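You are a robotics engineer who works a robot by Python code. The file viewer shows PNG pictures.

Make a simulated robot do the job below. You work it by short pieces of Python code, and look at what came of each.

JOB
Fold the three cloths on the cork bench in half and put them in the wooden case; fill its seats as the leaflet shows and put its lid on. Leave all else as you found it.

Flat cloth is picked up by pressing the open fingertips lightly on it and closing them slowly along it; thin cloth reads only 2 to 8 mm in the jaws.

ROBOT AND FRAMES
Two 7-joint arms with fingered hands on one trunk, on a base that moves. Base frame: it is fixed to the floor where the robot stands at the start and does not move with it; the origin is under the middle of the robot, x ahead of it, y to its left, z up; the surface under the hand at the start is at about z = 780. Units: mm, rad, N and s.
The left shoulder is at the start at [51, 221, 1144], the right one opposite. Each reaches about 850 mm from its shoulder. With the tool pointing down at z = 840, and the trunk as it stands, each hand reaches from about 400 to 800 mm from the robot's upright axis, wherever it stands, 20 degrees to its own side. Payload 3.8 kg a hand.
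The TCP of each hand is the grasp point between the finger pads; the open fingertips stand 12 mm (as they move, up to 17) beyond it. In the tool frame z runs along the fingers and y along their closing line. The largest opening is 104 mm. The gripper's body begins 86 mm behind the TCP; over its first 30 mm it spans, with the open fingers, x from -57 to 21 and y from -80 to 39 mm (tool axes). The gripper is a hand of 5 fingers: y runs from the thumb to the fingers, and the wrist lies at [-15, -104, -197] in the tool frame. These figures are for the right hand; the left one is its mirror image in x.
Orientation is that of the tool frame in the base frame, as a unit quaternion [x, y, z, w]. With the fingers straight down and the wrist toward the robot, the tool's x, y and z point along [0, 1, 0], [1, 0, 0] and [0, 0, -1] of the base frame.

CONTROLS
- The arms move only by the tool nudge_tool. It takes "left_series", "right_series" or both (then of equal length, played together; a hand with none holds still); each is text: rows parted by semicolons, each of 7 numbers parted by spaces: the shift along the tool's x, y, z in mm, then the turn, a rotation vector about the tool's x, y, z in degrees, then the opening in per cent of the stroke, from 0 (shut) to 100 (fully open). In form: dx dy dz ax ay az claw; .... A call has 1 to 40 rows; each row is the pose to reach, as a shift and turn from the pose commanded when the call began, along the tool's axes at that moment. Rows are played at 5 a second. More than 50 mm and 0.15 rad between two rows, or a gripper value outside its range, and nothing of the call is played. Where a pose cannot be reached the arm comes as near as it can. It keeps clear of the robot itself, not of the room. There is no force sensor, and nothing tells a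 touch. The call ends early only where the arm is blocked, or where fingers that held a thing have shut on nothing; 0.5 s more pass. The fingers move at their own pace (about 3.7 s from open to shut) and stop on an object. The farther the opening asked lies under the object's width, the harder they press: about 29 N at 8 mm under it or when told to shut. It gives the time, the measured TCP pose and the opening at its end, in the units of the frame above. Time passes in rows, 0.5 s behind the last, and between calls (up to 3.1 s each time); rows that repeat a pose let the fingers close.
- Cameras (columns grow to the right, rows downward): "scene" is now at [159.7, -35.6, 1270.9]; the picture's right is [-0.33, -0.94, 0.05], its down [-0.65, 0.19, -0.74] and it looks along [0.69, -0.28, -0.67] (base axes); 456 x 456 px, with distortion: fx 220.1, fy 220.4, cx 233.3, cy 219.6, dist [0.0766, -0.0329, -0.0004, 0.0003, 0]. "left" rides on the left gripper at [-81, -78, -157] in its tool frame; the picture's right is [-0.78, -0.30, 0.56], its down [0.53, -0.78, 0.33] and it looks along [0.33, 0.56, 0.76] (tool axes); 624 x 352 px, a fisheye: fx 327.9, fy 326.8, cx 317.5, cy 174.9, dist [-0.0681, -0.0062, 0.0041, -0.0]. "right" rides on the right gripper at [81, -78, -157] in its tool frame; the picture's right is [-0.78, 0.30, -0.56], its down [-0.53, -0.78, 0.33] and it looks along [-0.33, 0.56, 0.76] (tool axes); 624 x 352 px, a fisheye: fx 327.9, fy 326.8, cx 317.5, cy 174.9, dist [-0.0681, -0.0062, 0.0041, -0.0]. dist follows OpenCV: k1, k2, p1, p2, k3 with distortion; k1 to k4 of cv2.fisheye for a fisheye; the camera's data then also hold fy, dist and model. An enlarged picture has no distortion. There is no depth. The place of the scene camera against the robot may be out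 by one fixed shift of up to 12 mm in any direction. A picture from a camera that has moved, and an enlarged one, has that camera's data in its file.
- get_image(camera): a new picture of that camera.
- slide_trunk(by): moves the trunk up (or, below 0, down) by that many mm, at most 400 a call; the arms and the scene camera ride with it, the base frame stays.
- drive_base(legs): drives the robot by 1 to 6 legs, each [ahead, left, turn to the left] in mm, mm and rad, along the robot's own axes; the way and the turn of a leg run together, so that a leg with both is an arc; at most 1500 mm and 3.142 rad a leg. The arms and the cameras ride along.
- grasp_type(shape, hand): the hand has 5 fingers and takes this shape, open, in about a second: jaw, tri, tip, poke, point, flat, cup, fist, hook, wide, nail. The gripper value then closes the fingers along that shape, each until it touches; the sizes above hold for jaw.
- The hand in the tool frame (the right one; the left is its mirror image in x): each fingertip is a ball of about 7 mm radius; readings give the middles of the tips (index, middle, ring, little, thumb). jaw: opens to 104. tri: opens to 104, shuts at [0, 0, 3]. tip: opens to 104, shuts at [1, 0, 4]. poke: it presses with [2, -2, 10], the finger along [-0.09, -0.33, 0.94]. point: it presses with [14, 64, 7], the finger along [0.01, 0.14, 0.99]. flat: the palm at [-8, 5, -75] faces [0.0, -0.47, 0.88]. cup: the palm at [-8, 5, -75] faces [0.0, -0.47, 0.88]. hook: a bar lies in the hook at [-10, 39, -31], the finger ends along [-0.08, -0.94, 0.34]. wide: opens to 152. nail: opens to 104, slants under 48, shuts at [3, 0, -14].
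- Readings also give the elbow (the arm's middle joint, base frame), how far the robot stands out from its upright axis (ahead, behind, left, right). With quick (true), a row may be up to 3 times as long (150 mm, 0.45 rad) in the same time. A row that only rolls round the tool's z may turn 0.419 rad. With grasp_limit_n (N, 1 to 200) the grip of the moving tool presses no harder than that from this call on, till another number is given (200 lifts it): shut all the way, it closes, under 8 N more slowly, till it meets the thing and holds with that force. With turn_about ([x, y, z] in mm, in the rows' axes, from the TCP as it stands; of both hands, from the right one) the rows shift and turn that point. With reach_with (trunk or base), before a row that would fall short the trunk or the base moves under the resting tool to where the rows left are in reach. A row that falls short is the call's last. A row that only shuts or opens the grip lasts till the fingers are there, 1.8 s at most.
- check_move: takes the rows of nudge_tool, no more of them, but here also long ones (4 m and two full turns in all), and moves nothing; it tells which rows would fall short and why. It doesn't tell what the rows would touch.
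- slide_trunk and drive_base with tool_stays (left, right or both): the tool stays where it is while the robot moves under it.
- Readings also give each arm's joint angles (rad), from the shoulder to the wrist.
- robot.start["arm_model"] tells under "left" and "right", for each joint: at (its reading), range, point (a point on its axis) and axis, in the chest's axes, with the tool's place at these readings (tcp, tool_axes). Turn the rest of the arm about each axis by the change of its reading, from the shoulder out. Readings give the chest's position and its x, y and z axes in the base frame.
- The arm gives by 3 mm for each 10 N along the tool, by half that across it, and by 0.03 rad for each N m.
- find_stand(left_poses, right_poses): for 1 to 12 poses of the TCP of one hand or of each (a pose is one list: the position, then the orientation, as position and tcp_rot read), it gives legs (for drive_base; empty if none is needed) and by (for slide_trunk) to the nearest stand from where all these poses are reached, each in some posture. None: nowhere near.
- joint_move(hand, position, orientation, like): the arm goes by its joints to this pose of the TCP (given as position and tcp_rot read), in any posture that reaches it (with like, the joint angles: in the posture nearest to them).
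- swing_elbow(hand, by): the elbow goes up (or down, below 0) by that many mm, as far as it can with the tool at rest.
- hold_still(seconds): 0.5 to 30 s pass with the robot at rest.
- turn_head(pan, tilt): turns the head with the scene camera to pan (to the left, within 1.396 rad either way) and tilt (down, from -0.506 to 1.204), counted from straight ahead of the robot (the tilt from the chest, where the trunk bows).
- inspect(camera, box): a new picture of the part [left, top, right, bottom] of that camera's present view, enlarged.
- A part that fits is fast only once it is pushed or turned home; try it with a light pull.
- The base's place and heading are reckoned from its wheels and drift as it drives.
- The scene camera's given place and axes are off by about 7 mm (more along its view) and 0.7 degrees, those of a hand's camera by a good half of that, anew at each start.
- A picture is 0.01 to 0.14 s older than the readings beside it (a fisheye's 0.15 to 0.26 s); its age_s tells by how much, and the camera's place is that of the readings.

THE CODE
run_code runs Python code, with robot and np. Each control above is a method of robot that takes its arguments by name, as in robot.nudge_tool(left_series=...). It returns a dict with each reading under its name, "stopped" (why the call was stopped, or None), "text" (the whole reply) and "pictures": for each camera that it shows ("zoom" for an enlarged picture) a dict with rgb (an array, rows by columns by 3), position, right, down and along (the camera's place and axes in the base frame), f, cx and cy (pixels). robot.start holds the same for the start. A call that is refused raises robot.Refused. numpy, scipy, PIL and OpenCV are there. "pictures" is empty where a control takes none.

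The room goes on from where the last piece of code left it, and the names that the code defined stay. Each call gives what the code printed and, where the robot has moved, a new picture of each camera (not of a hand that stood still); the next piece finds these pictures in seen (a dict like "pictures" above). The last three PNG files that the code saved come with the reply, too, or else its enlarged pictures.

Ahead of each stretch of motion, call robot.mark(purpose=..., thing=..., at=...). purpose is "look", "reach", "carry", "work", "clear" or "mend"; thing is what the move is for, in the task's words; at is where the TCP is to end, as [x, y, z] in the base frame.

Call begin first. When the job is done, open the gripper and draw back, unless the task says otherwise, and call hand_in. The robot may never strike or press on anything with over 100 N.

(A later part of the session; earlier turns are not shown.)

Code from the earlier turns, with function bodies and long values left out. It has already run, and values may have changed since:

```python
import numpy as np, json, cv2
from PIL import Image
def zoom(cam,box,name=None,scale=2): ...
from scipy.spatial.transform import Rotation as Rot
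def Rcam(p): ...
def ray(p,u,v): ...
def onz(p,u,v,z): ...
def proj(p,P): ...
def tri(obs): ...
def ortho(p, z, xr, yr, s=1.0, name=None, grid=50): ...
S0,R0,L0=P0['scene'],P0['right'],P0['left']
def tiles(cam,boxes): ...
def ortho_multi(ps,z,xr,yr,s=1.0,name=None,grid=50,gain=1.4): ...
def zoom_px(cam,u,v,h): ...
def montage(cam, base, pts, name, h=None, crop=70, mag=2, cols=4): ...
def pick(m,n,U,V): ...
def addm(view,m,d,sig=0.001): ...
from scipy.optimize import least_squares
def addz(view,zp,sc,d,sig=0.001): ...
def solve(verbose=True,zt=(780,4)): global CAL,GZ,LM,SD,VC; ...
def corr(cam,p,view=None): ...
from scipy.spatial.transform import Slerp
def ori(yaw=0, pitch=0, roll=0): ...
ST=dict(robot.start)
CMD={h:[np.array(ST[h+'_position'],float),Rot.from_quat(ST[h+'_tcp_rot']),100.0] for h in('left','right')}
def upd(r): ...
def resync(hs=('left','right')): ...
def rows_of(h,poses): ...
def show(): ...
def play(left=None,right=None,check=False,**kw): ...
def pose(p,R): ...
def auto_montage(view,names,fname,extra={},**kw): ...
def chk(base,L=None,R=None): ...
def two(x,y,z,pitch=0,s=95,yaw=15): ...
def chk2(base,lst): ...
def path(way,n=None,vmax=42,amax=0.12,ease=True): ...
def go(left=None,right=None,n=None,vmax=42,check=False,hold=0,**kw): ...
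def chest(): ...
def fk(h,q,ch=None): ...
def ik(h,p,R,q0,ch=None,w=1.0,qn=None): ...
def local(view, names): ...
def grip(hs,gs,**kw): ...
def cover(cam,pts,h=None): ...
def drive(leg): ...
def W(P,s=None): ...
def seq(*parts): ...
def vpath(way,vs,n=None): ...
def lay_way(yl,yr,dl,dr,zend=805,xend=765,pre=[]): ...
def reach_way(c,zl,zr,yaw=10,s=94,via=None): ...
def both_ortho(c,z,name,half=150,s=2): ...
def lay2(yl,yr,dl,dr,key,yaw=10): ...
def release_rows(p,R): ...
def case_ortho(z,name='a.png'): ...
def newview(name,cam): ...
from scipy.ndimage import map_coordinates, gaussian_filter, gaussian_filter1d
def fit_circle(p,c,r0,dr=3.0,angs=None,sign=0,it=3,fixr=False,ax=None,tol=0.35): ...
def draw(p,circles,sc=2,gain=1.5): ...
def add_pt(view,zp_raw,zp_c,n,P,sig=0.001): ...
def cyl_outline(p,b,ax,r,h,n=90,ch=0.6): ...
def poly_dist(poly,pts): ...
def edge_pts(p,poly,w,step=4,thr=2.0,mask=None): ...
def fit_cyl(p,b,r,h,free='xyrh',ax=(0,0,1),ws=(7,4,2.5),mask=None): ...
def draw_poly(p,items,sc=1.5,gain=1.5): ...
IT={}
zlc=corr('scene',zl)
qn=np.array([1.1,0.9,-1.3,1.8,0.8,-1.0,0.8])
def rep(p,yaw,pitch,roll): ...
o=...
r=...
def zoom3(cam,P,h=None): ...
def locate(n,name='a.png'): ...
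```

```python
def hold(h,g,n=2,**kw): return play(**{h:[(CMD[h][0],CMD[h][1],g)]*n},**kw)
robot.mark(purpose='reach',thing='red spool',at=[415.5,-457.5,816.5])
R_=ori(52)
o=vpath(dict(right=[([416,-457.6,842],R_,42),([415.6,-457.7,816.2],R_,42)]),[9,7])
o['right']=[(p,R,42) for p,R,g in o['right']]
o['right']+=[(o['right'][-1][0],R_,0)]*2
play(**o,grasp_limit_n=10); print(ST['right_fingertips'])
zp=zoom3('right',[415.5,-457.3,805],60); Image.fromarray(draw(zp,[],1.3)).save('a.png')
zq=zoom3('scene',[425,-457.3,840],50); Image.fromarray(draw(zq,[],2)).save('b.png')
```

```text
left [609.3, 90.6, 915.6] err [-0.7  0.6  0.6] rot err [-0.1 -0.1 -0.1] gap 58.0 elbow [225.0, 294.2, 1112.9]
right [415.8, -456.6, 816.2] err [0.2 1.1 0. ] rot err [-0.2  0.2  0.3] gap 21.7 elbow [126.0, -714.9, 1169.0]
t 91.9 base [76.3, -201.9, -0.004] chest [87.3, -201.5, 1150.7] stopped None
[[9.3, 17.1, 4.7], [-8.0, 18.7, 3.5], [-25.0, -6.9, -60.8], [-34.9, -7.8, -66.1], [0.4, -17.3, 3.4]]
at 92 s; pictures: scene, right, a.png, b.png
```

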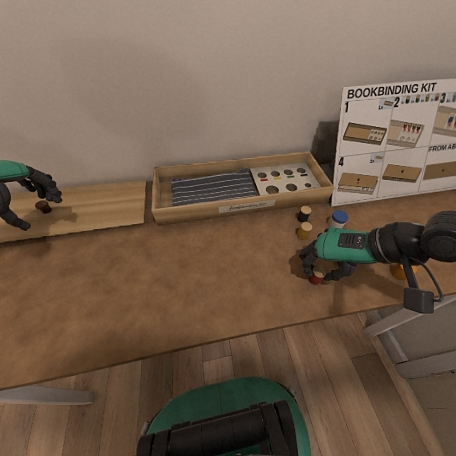

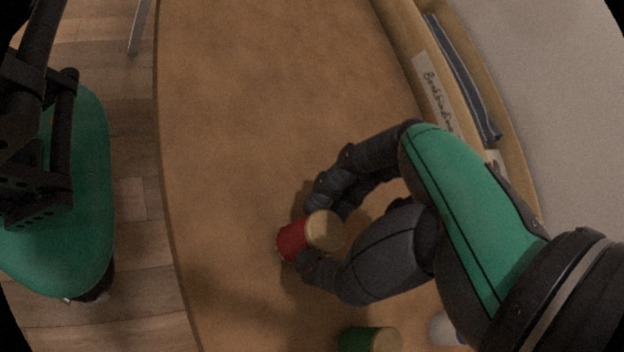

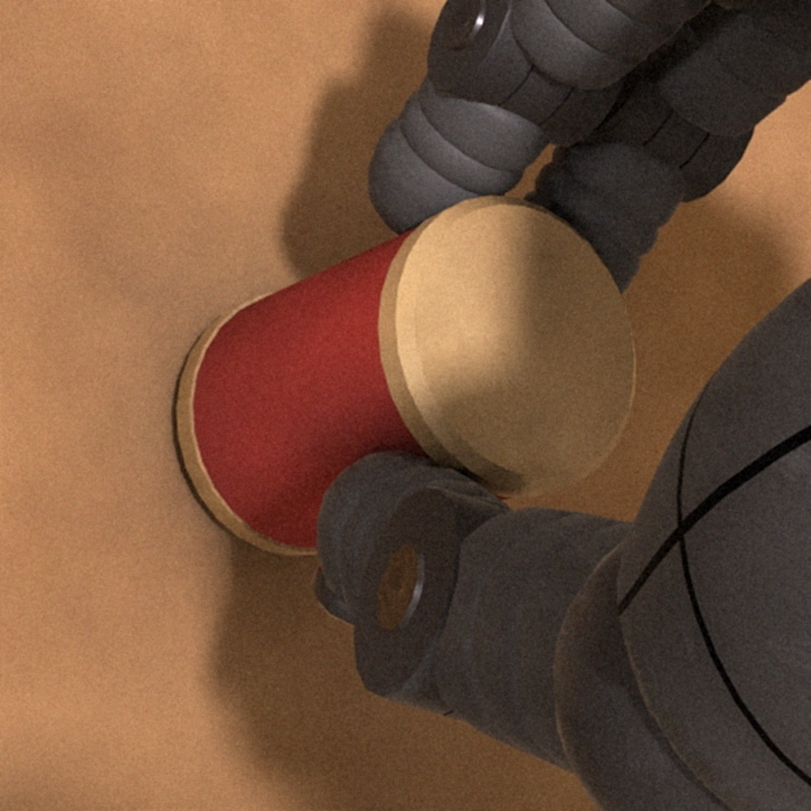

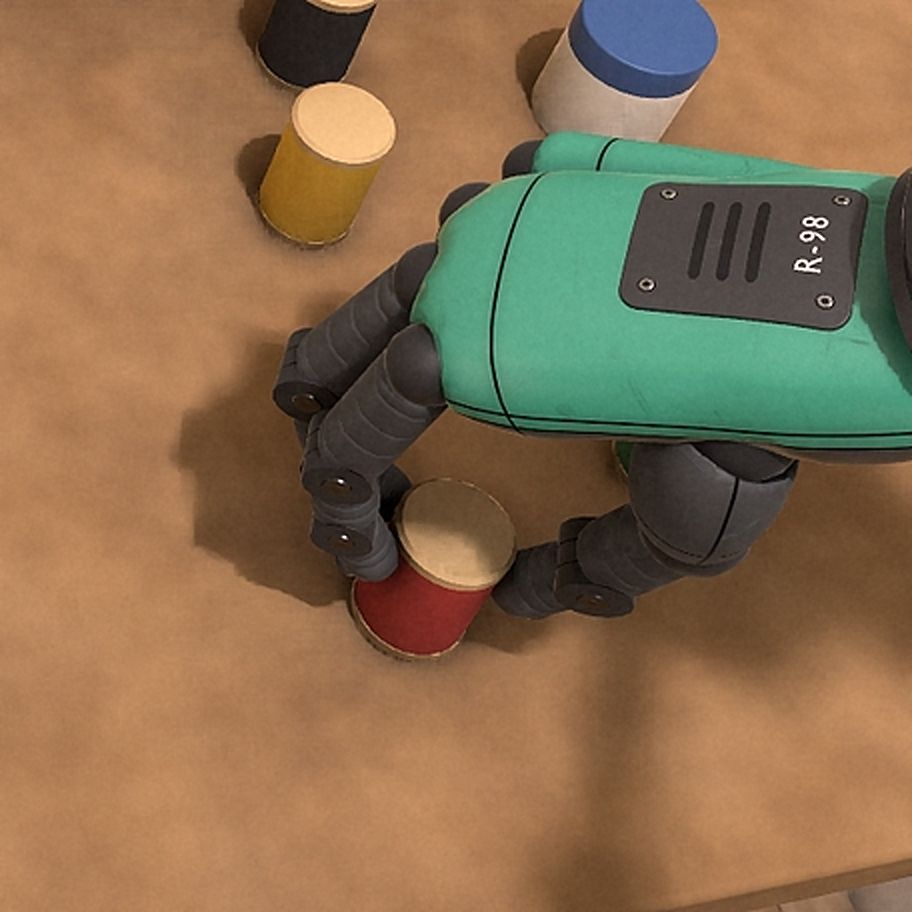

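```python
def tool(h='right'): return np.array(ST[h+'_position'],float),Rot.from_quat(ST[h+'_tcp_rot'])
pT,RT=tool()
for n,a,b in(('DIP',(467,20),(343,540)),('thumbIP',(400,585),(590,600))):
    X,e=tri([(zp,a[0]/1.3,a[1]/1.3),(zq,b[0]/2,b[1]/2)]); print(n,RT.inv().apply(X-pT).round(1),e)
def on_tool_x(p,u,v,x):
    o_,d=ray(p,u,v); o_=RT.inv().apply(o_-pT); d=RT.inv().apply(d); return (o_+d*(x-o_[0])/d[0]).round(1)
print('PIP',on_tool_x(zq,337/2,485/2,18),'MCP',on_tool_x(zq,415/2,365/2,14),'midPIP',on_tool_x(zq,305/2,400/2,-2))
MODEL={'sp':dict(c=[(14,41,'front'),(14,43.3,'back'),(13.5,3,'front'),(14,0.5,'front')],s=[(13.5,5,39)],h=44,r=14),
 'P':dict(c=[(19,41.5,'back'),(19,0.5,'front')],s=[(19,2,40)],h=42,r=19),
 'Wx':dict(c=[(16.5,37.2,'back'),(16.5,0.5,'front')],s=[(16.5,2,36)],h=38,r=16.5),
 'N':dict(c=[(9,44.3,'back'),(9,0.5,'front')],s=[(9,2,43)],h=45,r=9)}
def frame(a,b):
    ax=np.array([a,b,1.]); ax/=np.linalg.norm(ax); e1=np.cross([0,1.,0],ax); e1/=np.linalg.norm(e1); return ax,e1,np.cross(ax,e1)
def model_pts(M,x,cam,ref=None):
    """edge points and tangents of the part; ref fixes which samples are used"""
    B=np.array(x[:3]); ax,e1,e2=frame(*x[3:5]); P=[];T=[];tag=[]
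    v=cam-B; az=np.arctan2(v@e2,v@e1); dist=np.hypot(v@e1,v@e2)
    for i,(r,h,kind) in enumerate(M['c']):
        ph=np.arccos(r/dist)
        A=az+(np.linspace(-ph+.15,ph-.15,36) if kind=='front' else np.linspace(ph+.1,2*np.pi-ph-.1,40))
        u=np.cos(A)[:,None]*e1+np.sin(A)[:,None]*e2; P.append(B+ax*h+r*u); T.append(np.cross(ax,u)); tag+=[i]*len(A)
    for r,h0,h1 in M['s']:
        ph=np.arccos(r/dist)
        for s in(-1,1):
            u=np.cos(az+s*ph)*e1+np.sin(az+s*ph)*e2; hs=np.linspace(h0,h1,22); P.append(B+hs[:,None]*ax+r*u); T.append(np.tile(ax,(22,1))); tag+=[10+s]*22
    return np.vstack(P),np.vstack(T),np.array(tag)
def fit_part(p,M,x0,sig=(5,5,5,.08,.08),ws=(14,7,3.5,2.5),excl=None,thr=2.5):
    img=gaussian_filter(p['rgb'].astype(float),(0.9,0.9,0)); H,Wd=img.shape[:2]; x=np.array(x0,float); x0=x.copy(); cam=p['position']
    for w in ws:
        P,T,tag=model_pts(M,x,cam); uv=proj(p,P); t=proj(p,P+T*.2)-uv; t/=np.linalg.norm(t,axis=1)[:,None]; N=np.stack([t[:,1],-t[:,0]],1)
        ds=np.arange(-w,w+.01,.25); Q=uv[:,None]+ds[None,:,None]*N[:,None]
        V=np.mean([np.stack([map_coordinates(img[...,c],[Q[...,1]+k*t[:,1:2],Q[...,0]+k*t[:,0:1]],order=1,mode='nearest') for c in range(3)],-1) for k in(-2,0,2)],0)
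        g=np.linalg.norm(gaussian_filter1d(V,2,axis=1,order=1),axis=2)*4; j=np.argmax(g*np.exp(-.5*(ds/w)**2),1); i=np.arange(len(j))
        ok=(j>1)&(j<len(ds)-2)&(g[i,j]>thr)&(uv.min(1)>3)&(uv[:,0]<Wd-4)&(uv[:,1]<H-4)
        if excl is not None: ok&=~excl(uv,P)
        E=Q[i,j]
        def f(y): return np.concatenate([((proj(p,model_pts(M,y,cam)[0])-E)*N).sum(1)[ok]])
        def F(y):
            r=f(y); return np.concatenate([np.sign(r)*np.sqrt(np.log1p((r/max(.7,w/6))**2)),(y-x0)/np.array(sig)])
        x=least_squares(F,x,x_scale=[1,1,1,.03,.03]).x
    r=f(x); return x,dict(uv=proj(p,model_pts(M,x,cam)[0]),E=E[ok][np.abs(r)<1.2],n=int((np.abs(r)<1.2).sum()),by={int(k):(round(float(np.median(r[tag[ok]==k])),1),int((np.abs(r[tag[ok]==k])<1.2).sum())) for k in np.unique(tag[ok])})
def draw_fit(p,fs,circles=[],sc=1.3):
    im=draw(p,circles,sc)
    for F in fs:
        for u,v in (F['uv']+.5)*sc-.5: cv2.circle(im,(int(round(u)),int(round(v))),1,(0,255,0),-1)
        for u,v in (F['E']+.5)*sc-.5: cv2.circle(im,(int(round(u)),int(round(v))),1,(255,0,255),-1)
    return im
np.set_printoptions(precision=2,suppress=True,linewidth=160)
x,F=fit_part(zp,MODEL['sp'],[415,-455,780,0,0],ws=(20,10,5,3,2.5)); print(x,F['n'],F['by'])
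Image.fromarray(draw_fit(zp,[F])).save('a.png')
x2,F2=fit_part(zq,MODEL['sp'],[415,-455,780,0,0],sig=(5,5,.3,.08,.08),ws=(7,3.5,2,2)); print(x2,F2['n'],F2['by'])
Image.fromarray(draw_fit(zq,[F2],sc=2)).save('b.png')
```

```text
DIP [ 17.5  23.8 -11.6] [0.1, 0.1]
thumbIP [  8.7 -29.6 -16.2] [0.1, 0.1]
PIP [ 18.   31.1 -33.7] MCP [ 14.   28.9 -82. ] midPIP [ -2.   43.4 -30.9]
[ 416.1  -457.11  779.26    0.01    0.  ] 157 {0: (-0.0, 33), 1: (-0.0, 35), 2: (-0.5, 31), 3: (0.2, 33), 9: (-0.7, 21), 11: (-0.0, 4)}
[ 415.51 -456.38  780.09    0.01   -0.  ] 166 {0: (0.0, 27), 1: (-0.0, 31), 2: (-0.0, 34), 3: (0.1, 32), 9: (-0.4, 20), 11: (0.5, 22)}
at 92 s; pictures: a.png, b.png
```

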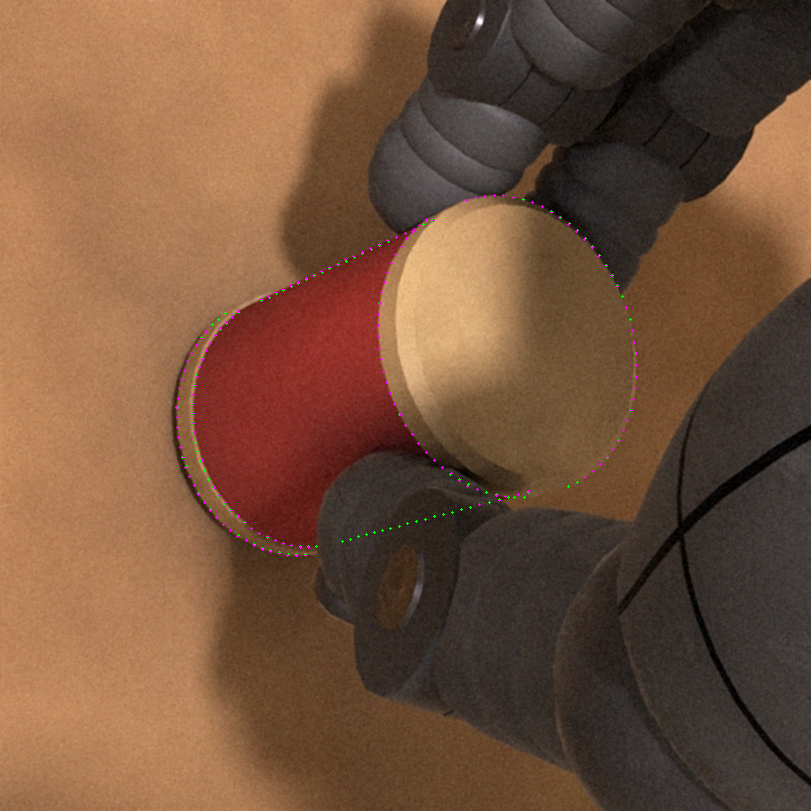

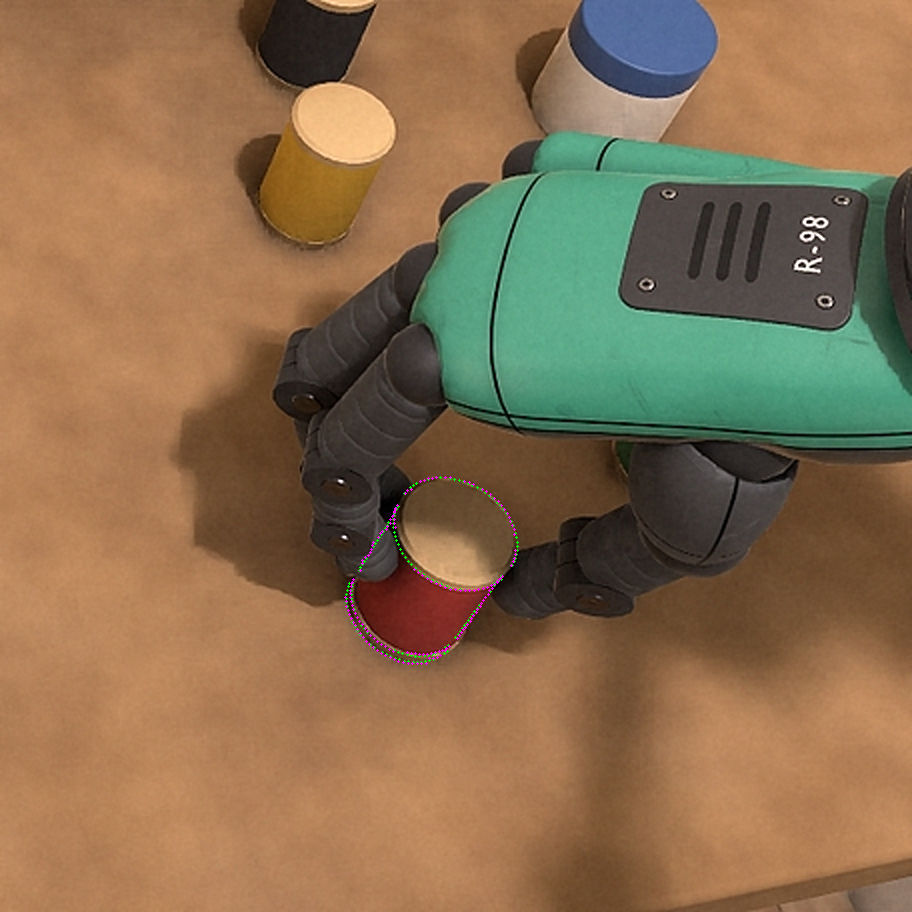

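```python
def in_tool(x):
    pT,RT=tool(); return RT.inv().apply(np.array(x[:3])-pT),RT.inv().apply(frame(*x[3:5])[0])
HELD=in_tool(x); print(HELD)
def tcp_for(B,R,held=None): return np.array(B,float)-R.apply((held or HELD)[0])
def upright(R,held=None):
    a=R.apply((held or HELD)[1]); v=np.cross(a,[0,0,1.]); return Rot.from_rotvec(v)*R
Rp=ori(-15); B=W('hR')+[0,1.0,7]; pH=tcp_for(B,Rp); print(pH)
w=dict(right=[([422,-456,848],ori(52),0),([530,-440,888],ori(30),0),([720,pH[1],892],ori(-12),0),(pH+[0,0,22],Rp,0),(pH,Rp,0)])
o=vpath(w,[16,36,40,22,10]); print(len(o['right']))
r=robot.check_move(right_series=rows_of('right',o['right'])); print(r['text'])
if 'every row is in reach' in r['text']:
    robot.mark(purpose='carry',thing='red spool',at=[float(v) for v in tcp_for(W('hR')-[0,0,12],Rp)])
    play(**o); print(ST['right_fingertips'])
```

```text
(array([-0.57, -0.05, 36.95]), array([-0.,  0., -1.]))
[ 768.73 -428.39  847.3 ]
19
every row is in reach
right fingertips at the last pose, as now bent (base frame): [[788.0, -422.0, 844.0], [784.0, -439.0, 844.0], [756.0, -449.0, 909.0], [752.0, -460.0, 914.0], [751.0, -422.0, 845.0]]
left [609.0, 90.7, 915.7] err [-1.   0.7  0.7] rot err [-0.1 -0.1 -0.1] gap 58.0 elbow [225.0, 294.2, 1112.9]
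right [769.1, -427.1, 847.1] err [ 0.4  1.3 -0.2] rot err [ 0.   0.  -0.1] gap 20.5 elbow [365.2, -551.2, 1032.1]
t 96.0 base [76.3, -201.9, -0.004] chest [87.4, -201.5, 1150.8] stopped None
[[8.0, 16.9, 2.9], [-8.8, 18.0, 4.3], [-24.4, -4.1, -65.3], [-36.9, -6.4, -70.4], [0.4, -17.3, 3.4]]
at 96 s; pictures: scene, right
```

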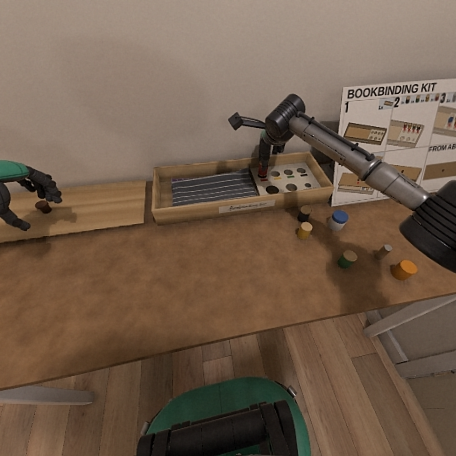

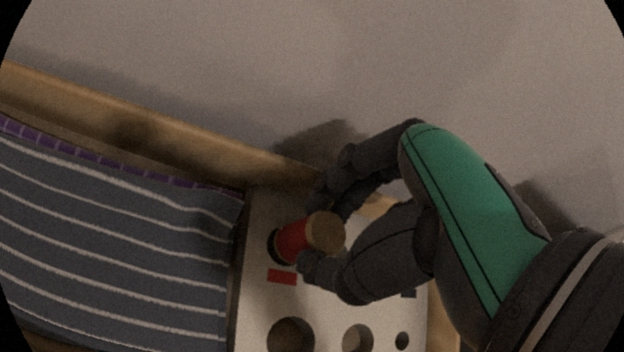

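```python
HR=dict(hR=14.72,hY=14.72,hG=14.72,hK=14.72,hP=19.7,hW=17.2,hN=9.74)
def fit_seats(cam,names,arcs={},x0=None,show_=True):
    """shift and turn of the insert as this camera sees it (told frame)"""
    zs={n:zoom3(cam,W(n),52 if cam!='scene' else 38) for n in names}; C=np.mean([W(n) for n in HR],0)
    x=np.zeros(6) if x0 is None else np.array(x0,float)
    T=lambda x,P: Rot.from_rotvec(x[3:]/1000).apply(P-C)+C+x[:3]
    imgs={n:gaussian_filter(zs[n]['rgb'].astype(float).sum(2),1.0) for n in names}
    for dr in(4,2,1,0.7):
        D=[]
        for n in names:
            p=zs[n]; c=T(x,W(n)); A=np.radians(arcs.get(n,np.arange(0,360,4.))); rs=np.arange(HR[n]-dr,HR[n]+dr,0.04); H=p['rgb'].shape[0]
            for a in A:
                uv=proj(p,c+rs[:,None]*[np.cos(a),np.sin(a),0])
                if uv.min()<2 or uv.max()>H-3: continue
                g=gaussian_filter1d(map_coordinates(imgs[n],[uv[:,1],uv[:,0]],order=1),3,order=1); j=np.argmax(g)
                if 2<j<len(rs)-3 and g[j]>0.8: D.append((n,uv[j],ray(p,*uv[j])[1]))
        o_=zs[names[0]]['position']; dd=np.array([d[2] for d in D]); Cn=np.array([W(d[0]) for d in D]); rr=np.array([HR[d[0]] for d in D])
        def res(x):
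            c=T(x,Cn); nz=Rot.from_rotvec(x[3:]/1000).apply([0,0,1.]); P=o_+dd*(((c-o_)@nz)/(dd@nz))[:,None]; return np.linalg.norm(P-c,axis=1)-rr
        def F(x):
            r=res(x); return np.concatenate([np.sign(r)*np.sqrt(np.log1p((r/max(.15,dr/6))**2))*0.6,x/[5,5,3,4,4,6]])
        x=least_squares(F,x).x
    r=res(x); nm=np.array([d[0] for d in D])
    if show_: print(cam,'seats',x,{n:(int((np.abs(r[nm==n])<.3).sum()),round(float(np.median(r[nm==n])),2)) for n in names if (nm==n).any()})
    return {n:T(x,W(n)) for n in HR},x
def measure(kind,hole,names,scene=True):
    global HELD
    pT,RT=tool(); B=pT+RT.apply(HELD[0]); a=RT.apply(HELD[1]); M=MODEL[kind]
    zp=zoom3('right',B+[0,0,M['h']/2-4],60)
    x,F=fit_part(zp,M,[*B,a[0]/a[2],a[1]/a[2]],sig=(2,2,1,.04,.04),ws=(10,5,3,2.5)); print('part',x,F['n'],F['by']); print('moved in hand',in_tool(x)[0]-HELD[0])
    HELD=in_tool(x)
    S,xs=fit_seats('right',names); d=S[hole]-x[:3]; print('HAND: hole - foot',d)
    ims=[draw_fit(zp,[F],[(S[hole],HR[hole])],1.3)]
    if scene:
        zq=zoom3('scene',B+[0,0,10],38); S2,xs2=fit_seats('scene',[n for n in names if n!=hole])
        x2,F2=fit_part(zq,M,[*(S2[hole]-d),*x[3:]],sig=(1.5,1.5,.3,.02,.02),ws=(5,3,2)); print('SCENE: hole - foot',S2[hole]-x2[:3],F2['n'])
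        im=draw_fit(zq,[F2],[(S2[hole],HR[hole])],3); c=(proj(zq,B+[0,0,12])[0]*3).astype(int); y0=int(np.clip(c[1]-405,0,1368-811)); x0=int(np.clip(c[0]-300,0,1368-600))
        ims.append(im[y0:y0+ims[0].shape[0],x0:x0+600])
    Image.fromarray(np.hstack(ims)).save('a.png'); return d,x
d,x=measure('sp','hR',['hR','hP','hW','hN'])
```

```text
part [ 768.15 -428.85  809.75   -0.01   -0.01] 154 {0: (-0.1, 30), 1: (-0.2, 39), 2: (0.6, 26), 3: (-0.3, 36), 9: (-0.6, 20), 11: (-1.1, 3)}
moved in hand [-1.37 -0.41  0.4 ]
right seats [-0.5   0.85 -2.78 -7.24  4.9   0.25] {'hR': (55, 0.11), 'hP': (53, 0.11), 'hW': (65, 0.05), 'hN': (90, 0.02)}
HAND: hole - foot [-0.14 -0.22 -9.81]
scene seats [-0.39 -0.16  0.3  -1.47  0.07 -6.96] {'hP': (76, -0.04), 'hW': (84, 0.01), 'hN': (87, 0.01)}
SCENE: hole - foot [ 1.91 -1.17 -9.63] 167
at 96 s; pictures: a.png
```

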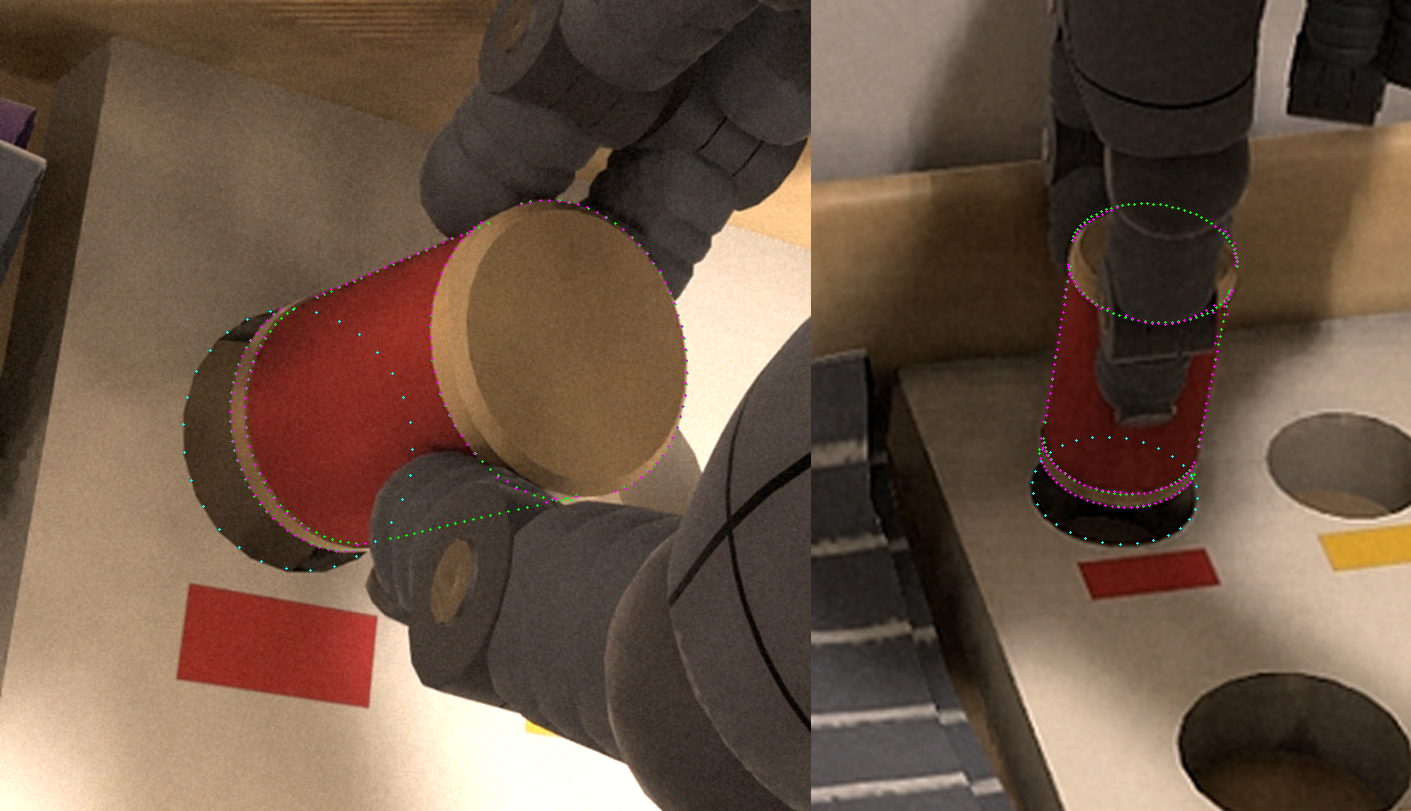

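```python
def measure(kind,hole,names,snames,sc_ok=True):
    global HELD
    pT,RT=tool(); B=pT+RT.apply(HELD[0]); a=RT.apply(HELD[1]); M=MODEL[kind]
    zp=zoom3('right',B+[0,0,M['h']/2-4],60)
    x,F=fit_part(zp,M,[*B,a[0]/a[2],a[1]/a[2]],sig=(2,2,1,.04,.04),ws=(10,5,3,2.5)); print('part',x,F['n'],F['by'],'moved in hand',in_tool(x)[0]-HELD[0])
    HELD=in_tool(x)
    S,xs=fit_seats('right',names); d=S[hole]-x[:3]; print('HAND: hole - foot',d)
    ims=[draw_fit(zp,[F],[(S[hole],HR[hole])],1.3)]
    zq=zoom3('scene',B+[0,0,10],38); S2,xs2=fit_seats('scene',snames)
    x2,F2=fit_part(zq,M,[*(S2[hole]-d),*x[3:]],sig=(2.5,2.5,.3,.02,.02),ws=(5,3,2)); d2=S2[hole]-x2[:3]; print('SCENE: hole - foot',d2,F2['n'],x2[3:])
    u1=x[:3]-zp['position']; u1/=np.linalg.norm(u1); u2=x2[:3]-zq['position']; u2/=np.linalg.norm(u2)
    M1=(np.eye(3)-np.outer(u1,u1))/0.15**2+np.outer(u1,u1)/2.0**2; M2=(np.eye(3)-np.outer(u2,u2))/0.25**2
    dj=np.linalg.solve(M1+M2,M1@d+M2@d2); print('JOINT',dj,'res',(np.eye(3)-np.outer(u1,u1))@(dj-d),(np.eye(3)-np.outer(u2,u2))@(dj-d2),'depth',u1@(dj-d))
    im=draw_fit(zq,[F2],[(S2[hole],HR[hole])],3); c=(proj(zq,B+[0,0,12])[0]*3).astype(int); y0=int(np.clip(c[1]-405,0,1368-811)); x0=int(np.clip(c[0]-300,0,1368-600))
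    ims.append(im[y0:y0+ims[0].shape[0],x0:x0+600])
    Image.fromarray(np.hstack(ims)).save('a.png'); return dj,x
d,x=measure('sp','hR',['hR','hP','hW','hN'],list(HR))
```

```text
part [ 768.22 -428.85  809.67   -0.01   -0.01] 152 {0: (-0.0, 30), 1: (-0.1, 39), 2: (0.5, 24), 3: (-0.5, 36), 9: (-0.5, 19), 11: (0.5, 4)} moved in hand [0.02 0.07 0.08]
right seats [-0.5   0.84 -2.8  -7.36  5.05  0.22] {'hR': (55, 0.11), 'hP': (54, 0.12), 'hW': (65, 0.05), 'hN': (90, 0.02)}
HAND: hole - foot [-0.21 -0.23 -9.76]
scene seats [-0.13 -0.13 -0.02 -0.67  0.05 -1.59] {'hR': (39, 0.24), 'hY': (82, 0.07), 'hG': (88, 0.03), 'hK': (88, 0.05), 'hP': (69, -0.01), 'hW': (84, 0.01), 'hN': (83, 0.04)}
SCENE: hole - foot [ 1.8  -0.84 -9.67] 162 [-0.04 -0.01]
JOINT [-0.68  0.53 -7.91] res [ 0.03 -0.16  0.1 ] [-0.08  0.44 -0.29] depth -2.0512802322818198
at 96 s; pictures: a.png
```

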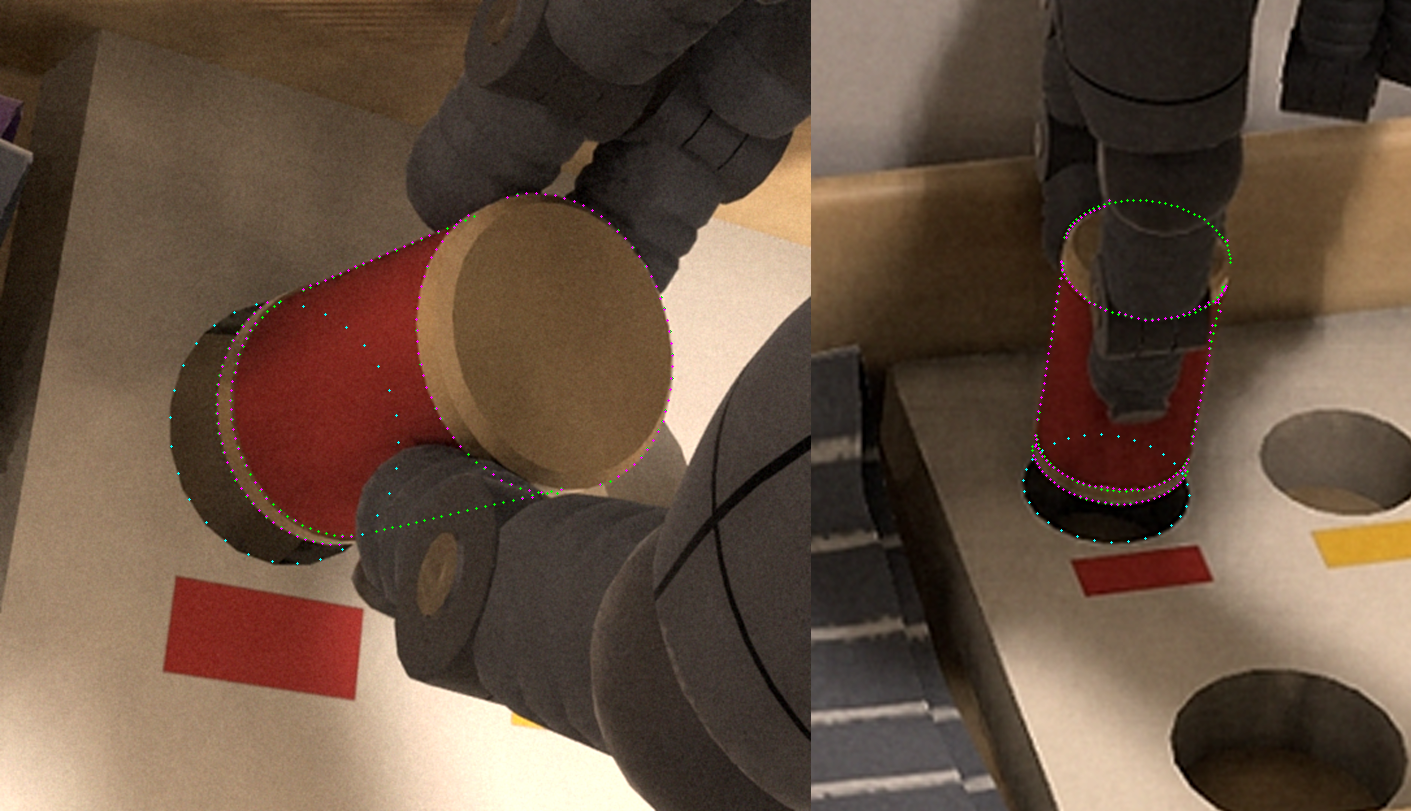

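```python
def down(dxy,dzs,g=0,h='right'):
    p,R,_=CMD[h]; p=p.copy()
    return play(**{h:[(p+[dxy[0],dxy[1],-z],R,g) for z in dzs]})
robot.mark(purpose='carry',thing='red spool',at=[768,-428,828])
down((-0.5,0.3),[2,4.5,7,9.5,12])
def look_in(P,name='a.png'):
    zp=zoom3('right',P,60); zq=zoom3('scene',P,38); im=draw(zq,[],3); c=(proj(zq,P)[0]*3).astype(int); y0=int(np.clip(c[1]-405,0,1368-811)); x0=int(np.clip(c[0]-300,0,1368-600))
    a=draw(zp,[],1.3); Image.fromarray(np.hstack([a,im[y0:y0+a.shape[0],x0:x0+600]])).save(name)
look_in(W('hR')+[0,0,14]); print(ST['right_fingertips'])
```

```text
left [609.0, 90.7, 915.8] err [-1.   0.7  0.8] rot err [-0.1 -0.1 -0.1] gap 58.0 elbow [225.0, 294.2, 1112.9]
right [768.5, -426.6, 835.2] err [ 0.3  1.5 -0.1] rot err [ 0.   0.  -0.1] gap 20.5 elbow [362.9, -549.1, 1028.1]
t 97.3 base [76.3, -201.9, -0.004] chest [87.4, -201.5, 1150.8] stopped None
[[8.0, 16.9, 2.9], [-8.8, 18.0, 4.3], [-24.4, -4.1, -65.3], [-36.9, -6.4, -70.4], [0.4, -17.3, 3.4]]
at 97 s; pictures: scene, right, a.png
```

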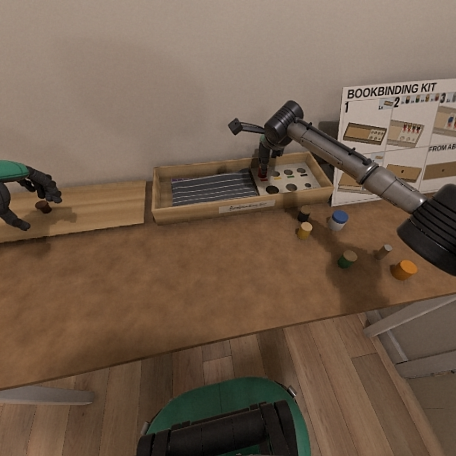

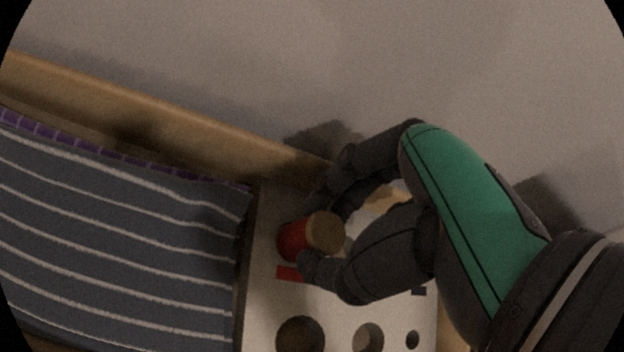

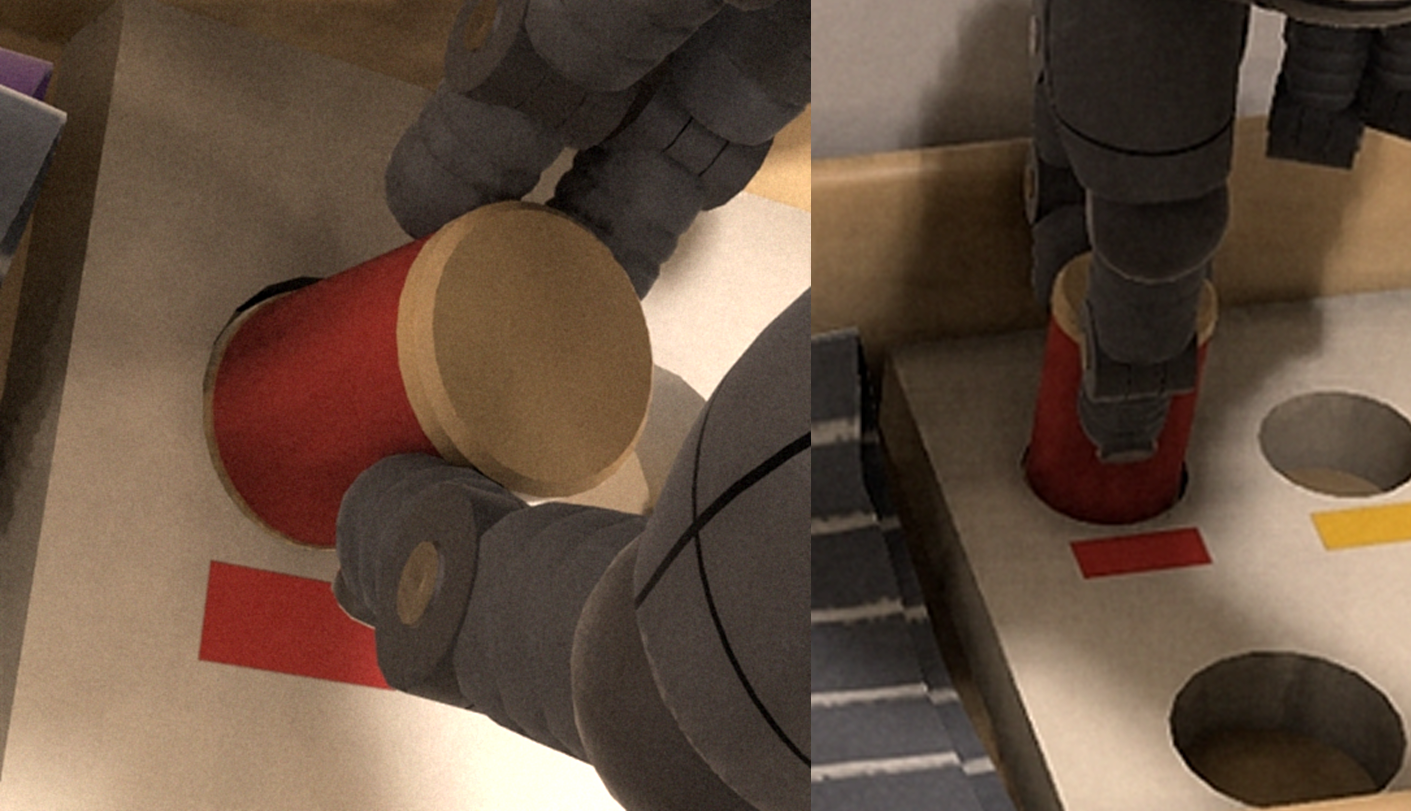

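```python
def seat_release(dz,g,dx=0.2,lift=(3,10,22,38,52),back=(0,0,0,-2,-8),g2=None):
    p,R,_=CMD['right']; p=p+[dx,0,0]
    rows=[(p+[0,0,-dz*k],R,0) for k in(0.4,0.8,1)]
    q=p+[0,0,-dz]; rows+=[(q,R,g)]*1
    rows+=[(q+[b,0,z],R,g if (z<20 or g2 is None) else g2) for z,b in zip(lift,back)]
    return play(right=rows)
robot.mark(purpose='carry',thing='red spool',at=[768,-428,828])
down((0.2,0),[3,6,7.5])
robot.mark(purpose='clear',thing='red spool',at=[758,-428,880])
p,R,_=CMD['right']
play(right=[(p,R,29),(p,R,29)]+[(p+[b,0,z],R,29 if z<20 else 40) for z,b in zip((3,10,22,38,52),(0,0,0,-2,-10))])
look_in(W('hR')+[0,0,14])
def seated(kind,hole,name='b.png'):
    M=MODEL[kind]; P=W(hole); zq=zoom3('scene',P+[0,0,10],38); top=786.5+M['h']
    Mt=dict(c=[c for c in M['c'] if c[1]>20],s=[(r,20,h1) for r,h0,h1 in M['s']],h=M['h'])
    x,F=fit_part(zq,Mt,[P[0],P[1],786.5,0,0],sig=(.4,.4,8,.01,.01),ws=(10,5,3,2)); print(hole,'foot at',x[:3]-[P[0],P[1],0],F['n'])
    Image.fromarray(draw_fit(zq,[F],sc=2)).save(name)
seated('sp','hR')
```

```text
left [609.0, 90.7, 915.8] err [-1.   0.7  0.8] rot err [-0.1 -0.1 -0.1] gap 58.0 elbow [225.0, 294.2, 1112.9]
right [768.5, -426.2, 828.3] err [0.1 1.9 0.5] rot err [0. 0. 0.] gap 20.5 elbow [363.0, -547.9, 1025.2]
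t 98.2 base [76.3, -201.9, -0.004] chest [87.4, -201.5, 1150.8] stopped None
left [608.8, 90.7, 915.8] err [-1.2  0.7  0.8] rot err [-0.1 -0.1 -0.1] gap 58.0 elbow [225.0, 294.2, 1112.9]
right [758.6, -426.3, 880.2] err [0.2 1.8 0.4] rot err [-0.  -0.2 -0.1] gap 41.2 elbow [361.9, -561.0, 1038.9]
t 100.9 base [76.3, -201.9, -0.004] chest [87.2, -201.5, 1150.8] stopped None
hR foot at [ -0.27  -0.24 784.37] 114
at 101 s; pictures: scene, right, a.png, b.png
```

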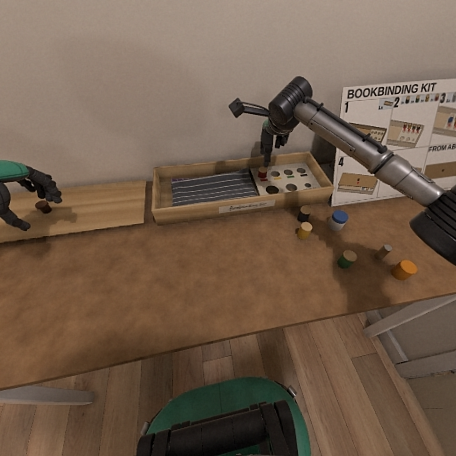

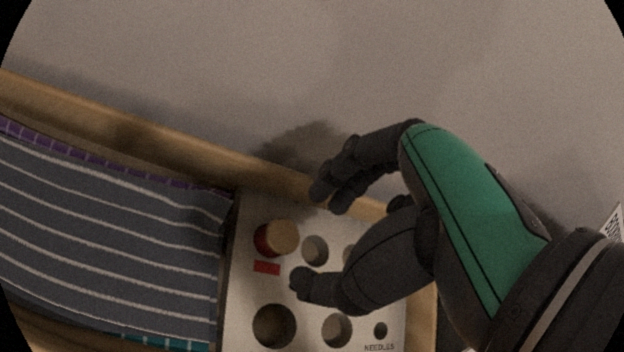

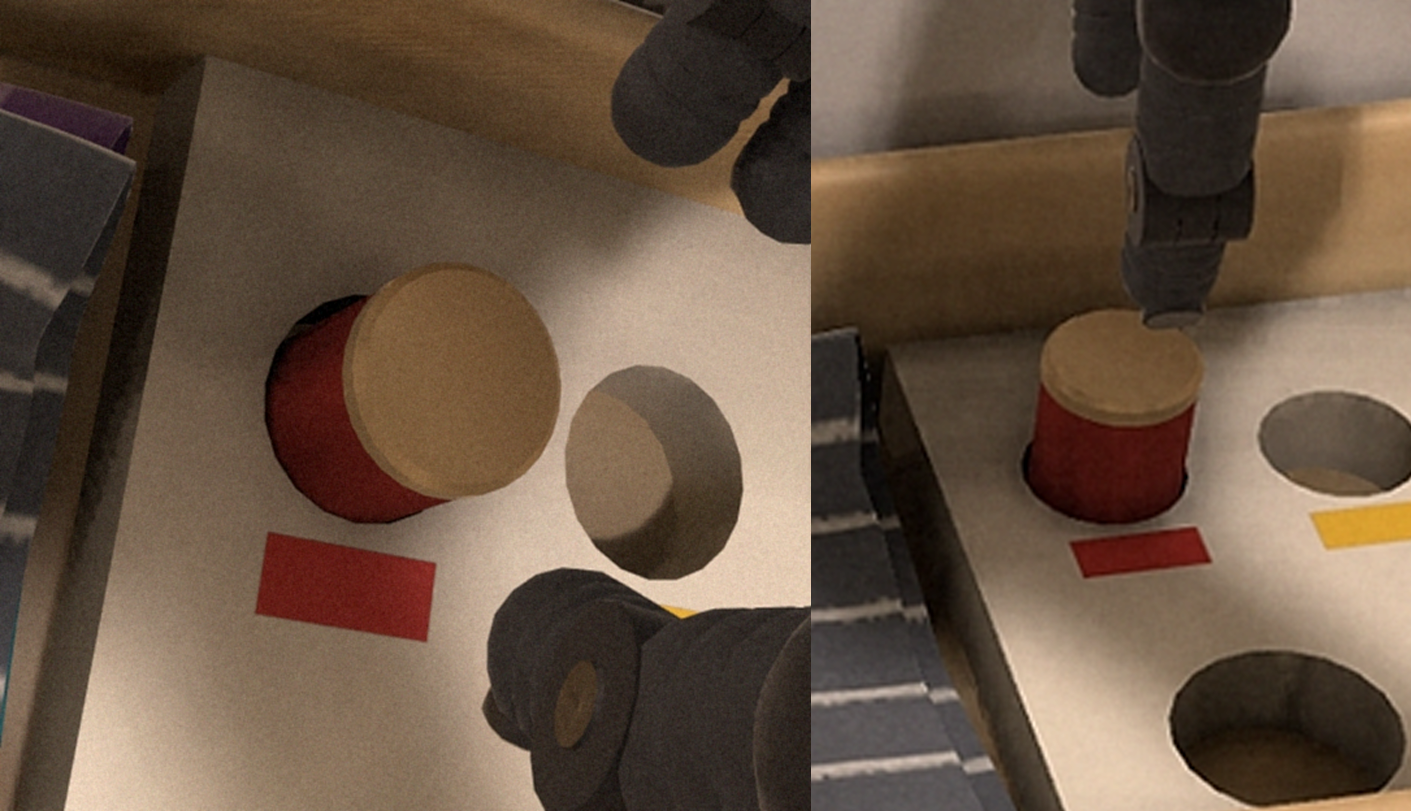

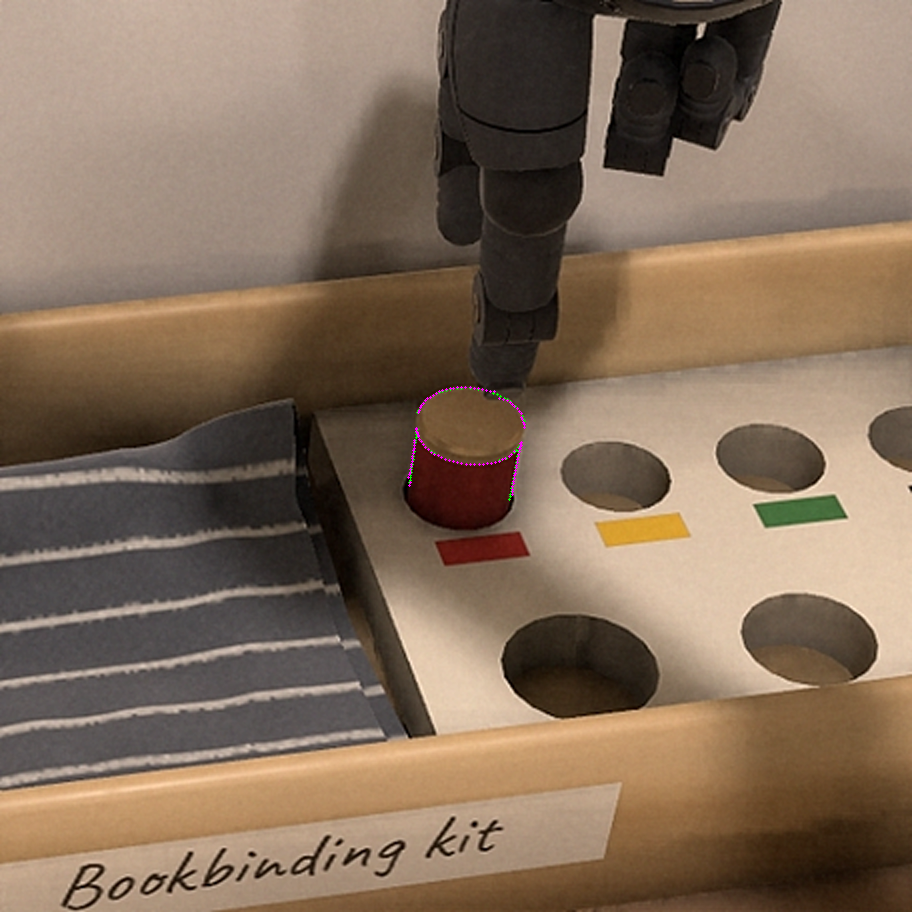

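```python
CMD['right'][0]=CMD['right'][0]+[0.1,1.3,0.1]
NAME=dict(R='red spool',Y='yellow spool',G='green spool',K='black spool',P='paste jar',Wx='wax',N='needle case')
KIND=dict(R='sp',Y='sp',G='sp',K='sp',P='P',Wx='Wx',N='N')
def pick_rows(n,R_,gopen,depth=11.3,via=None,off=(0,0)):
    it=IT[n]; M=MODEL[KIND[n]]; ball=np.array([it['x']+off[0],it['y']+off[1],780+M['h']-depth]); p=ball-R_.apply([-0.5,0,3.5])
    p0,R0_,_=CMD['right']; top=p+[0,0,32]
    if via is None:
        m=p0*0.35+top*0.65; m[2]=888; via=[(m,Slerp([0,1],Rot.concatenate([R0_,R_]))(0.75),gopen)]
    o=vpath(dict(right=via+[(top,R_,gopen),(p,R_,gopen)]),[40]*len(via)+[28,10])
    return o,p
def pick_part(n,R_,gopen,force=10,**kw):
    global HELD
    o,p=pick_rows(n,R_,gopen,**kw)
    t=robot.check_move(right_series=rows_of('right',o['right']))['text']
    if 'every row is in reach' not in t: print(t); return
    robot.mark(purpose='reach',thing=NAME[n],at=[float(v) for v in p])
    o['right']+=[(p,R_,gopen),(p,R_,0),(p,R_,0)]
    play(**o,grasp_limit_n=force); print(ST['right_fingertips'])
    it=IT[n]; M=MODEL[KIND[n]]; B=np.array([it['x'],it['y'],779.3]); zp=zoom3('right',B+[0,0,M['h']/2],60)
    x,F=fit_part(zp,M,[*B,0,0],sig=(5,5,1,.08,.08),ws=(20,10,5,3,2.5)); print(x,F['n'],F['by'])
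    Image.fromarray(draw_fit(zp,[F])).save('a.png'); HELD=in_tool(x); print(HELD)
pick_part('Y',ori(20),42)
```

```text
left [608.9, 90.7, 915.8] err [-1.1  0.7  0.8] rot err [-0.1 -0.1 -0.1] gap 58.0 elbow [225.0, 294.2, 1112.9]
right [535.5, -477.9, 816.4] err [ 0.1 -0.2  0.2] rot err [-0.1  0.1  0.4] gap 19.5 elbow [179.0, -706.8, 1096.1]
t 105.7 base [76.3, -201.9, -0.004] chest [87.4, -201.4, 1151.4] stopped None
[[8.1, 16.1, 4.4], [-9.2, 16.3, 5.1], [-24.9, -7.5, -60.9], [-36.1, -8.6, -67.4], [-0.2, -18.4, 3.0]]
[ 535.25 -478.14  779.71   -0.04   -0.03] 154 {0: (0.0, 33), 1: (-0.0, 37), 2: (-0.2, 33), 3: (0.6, 26), 9: (-0.0, 20), 11: (0.2, 5)}
(array([-0.09, -0.26, 36.69]), array([-0.01, -0.05, -1.  ]))
at 106 s; pictures: scene, right, a.png
```

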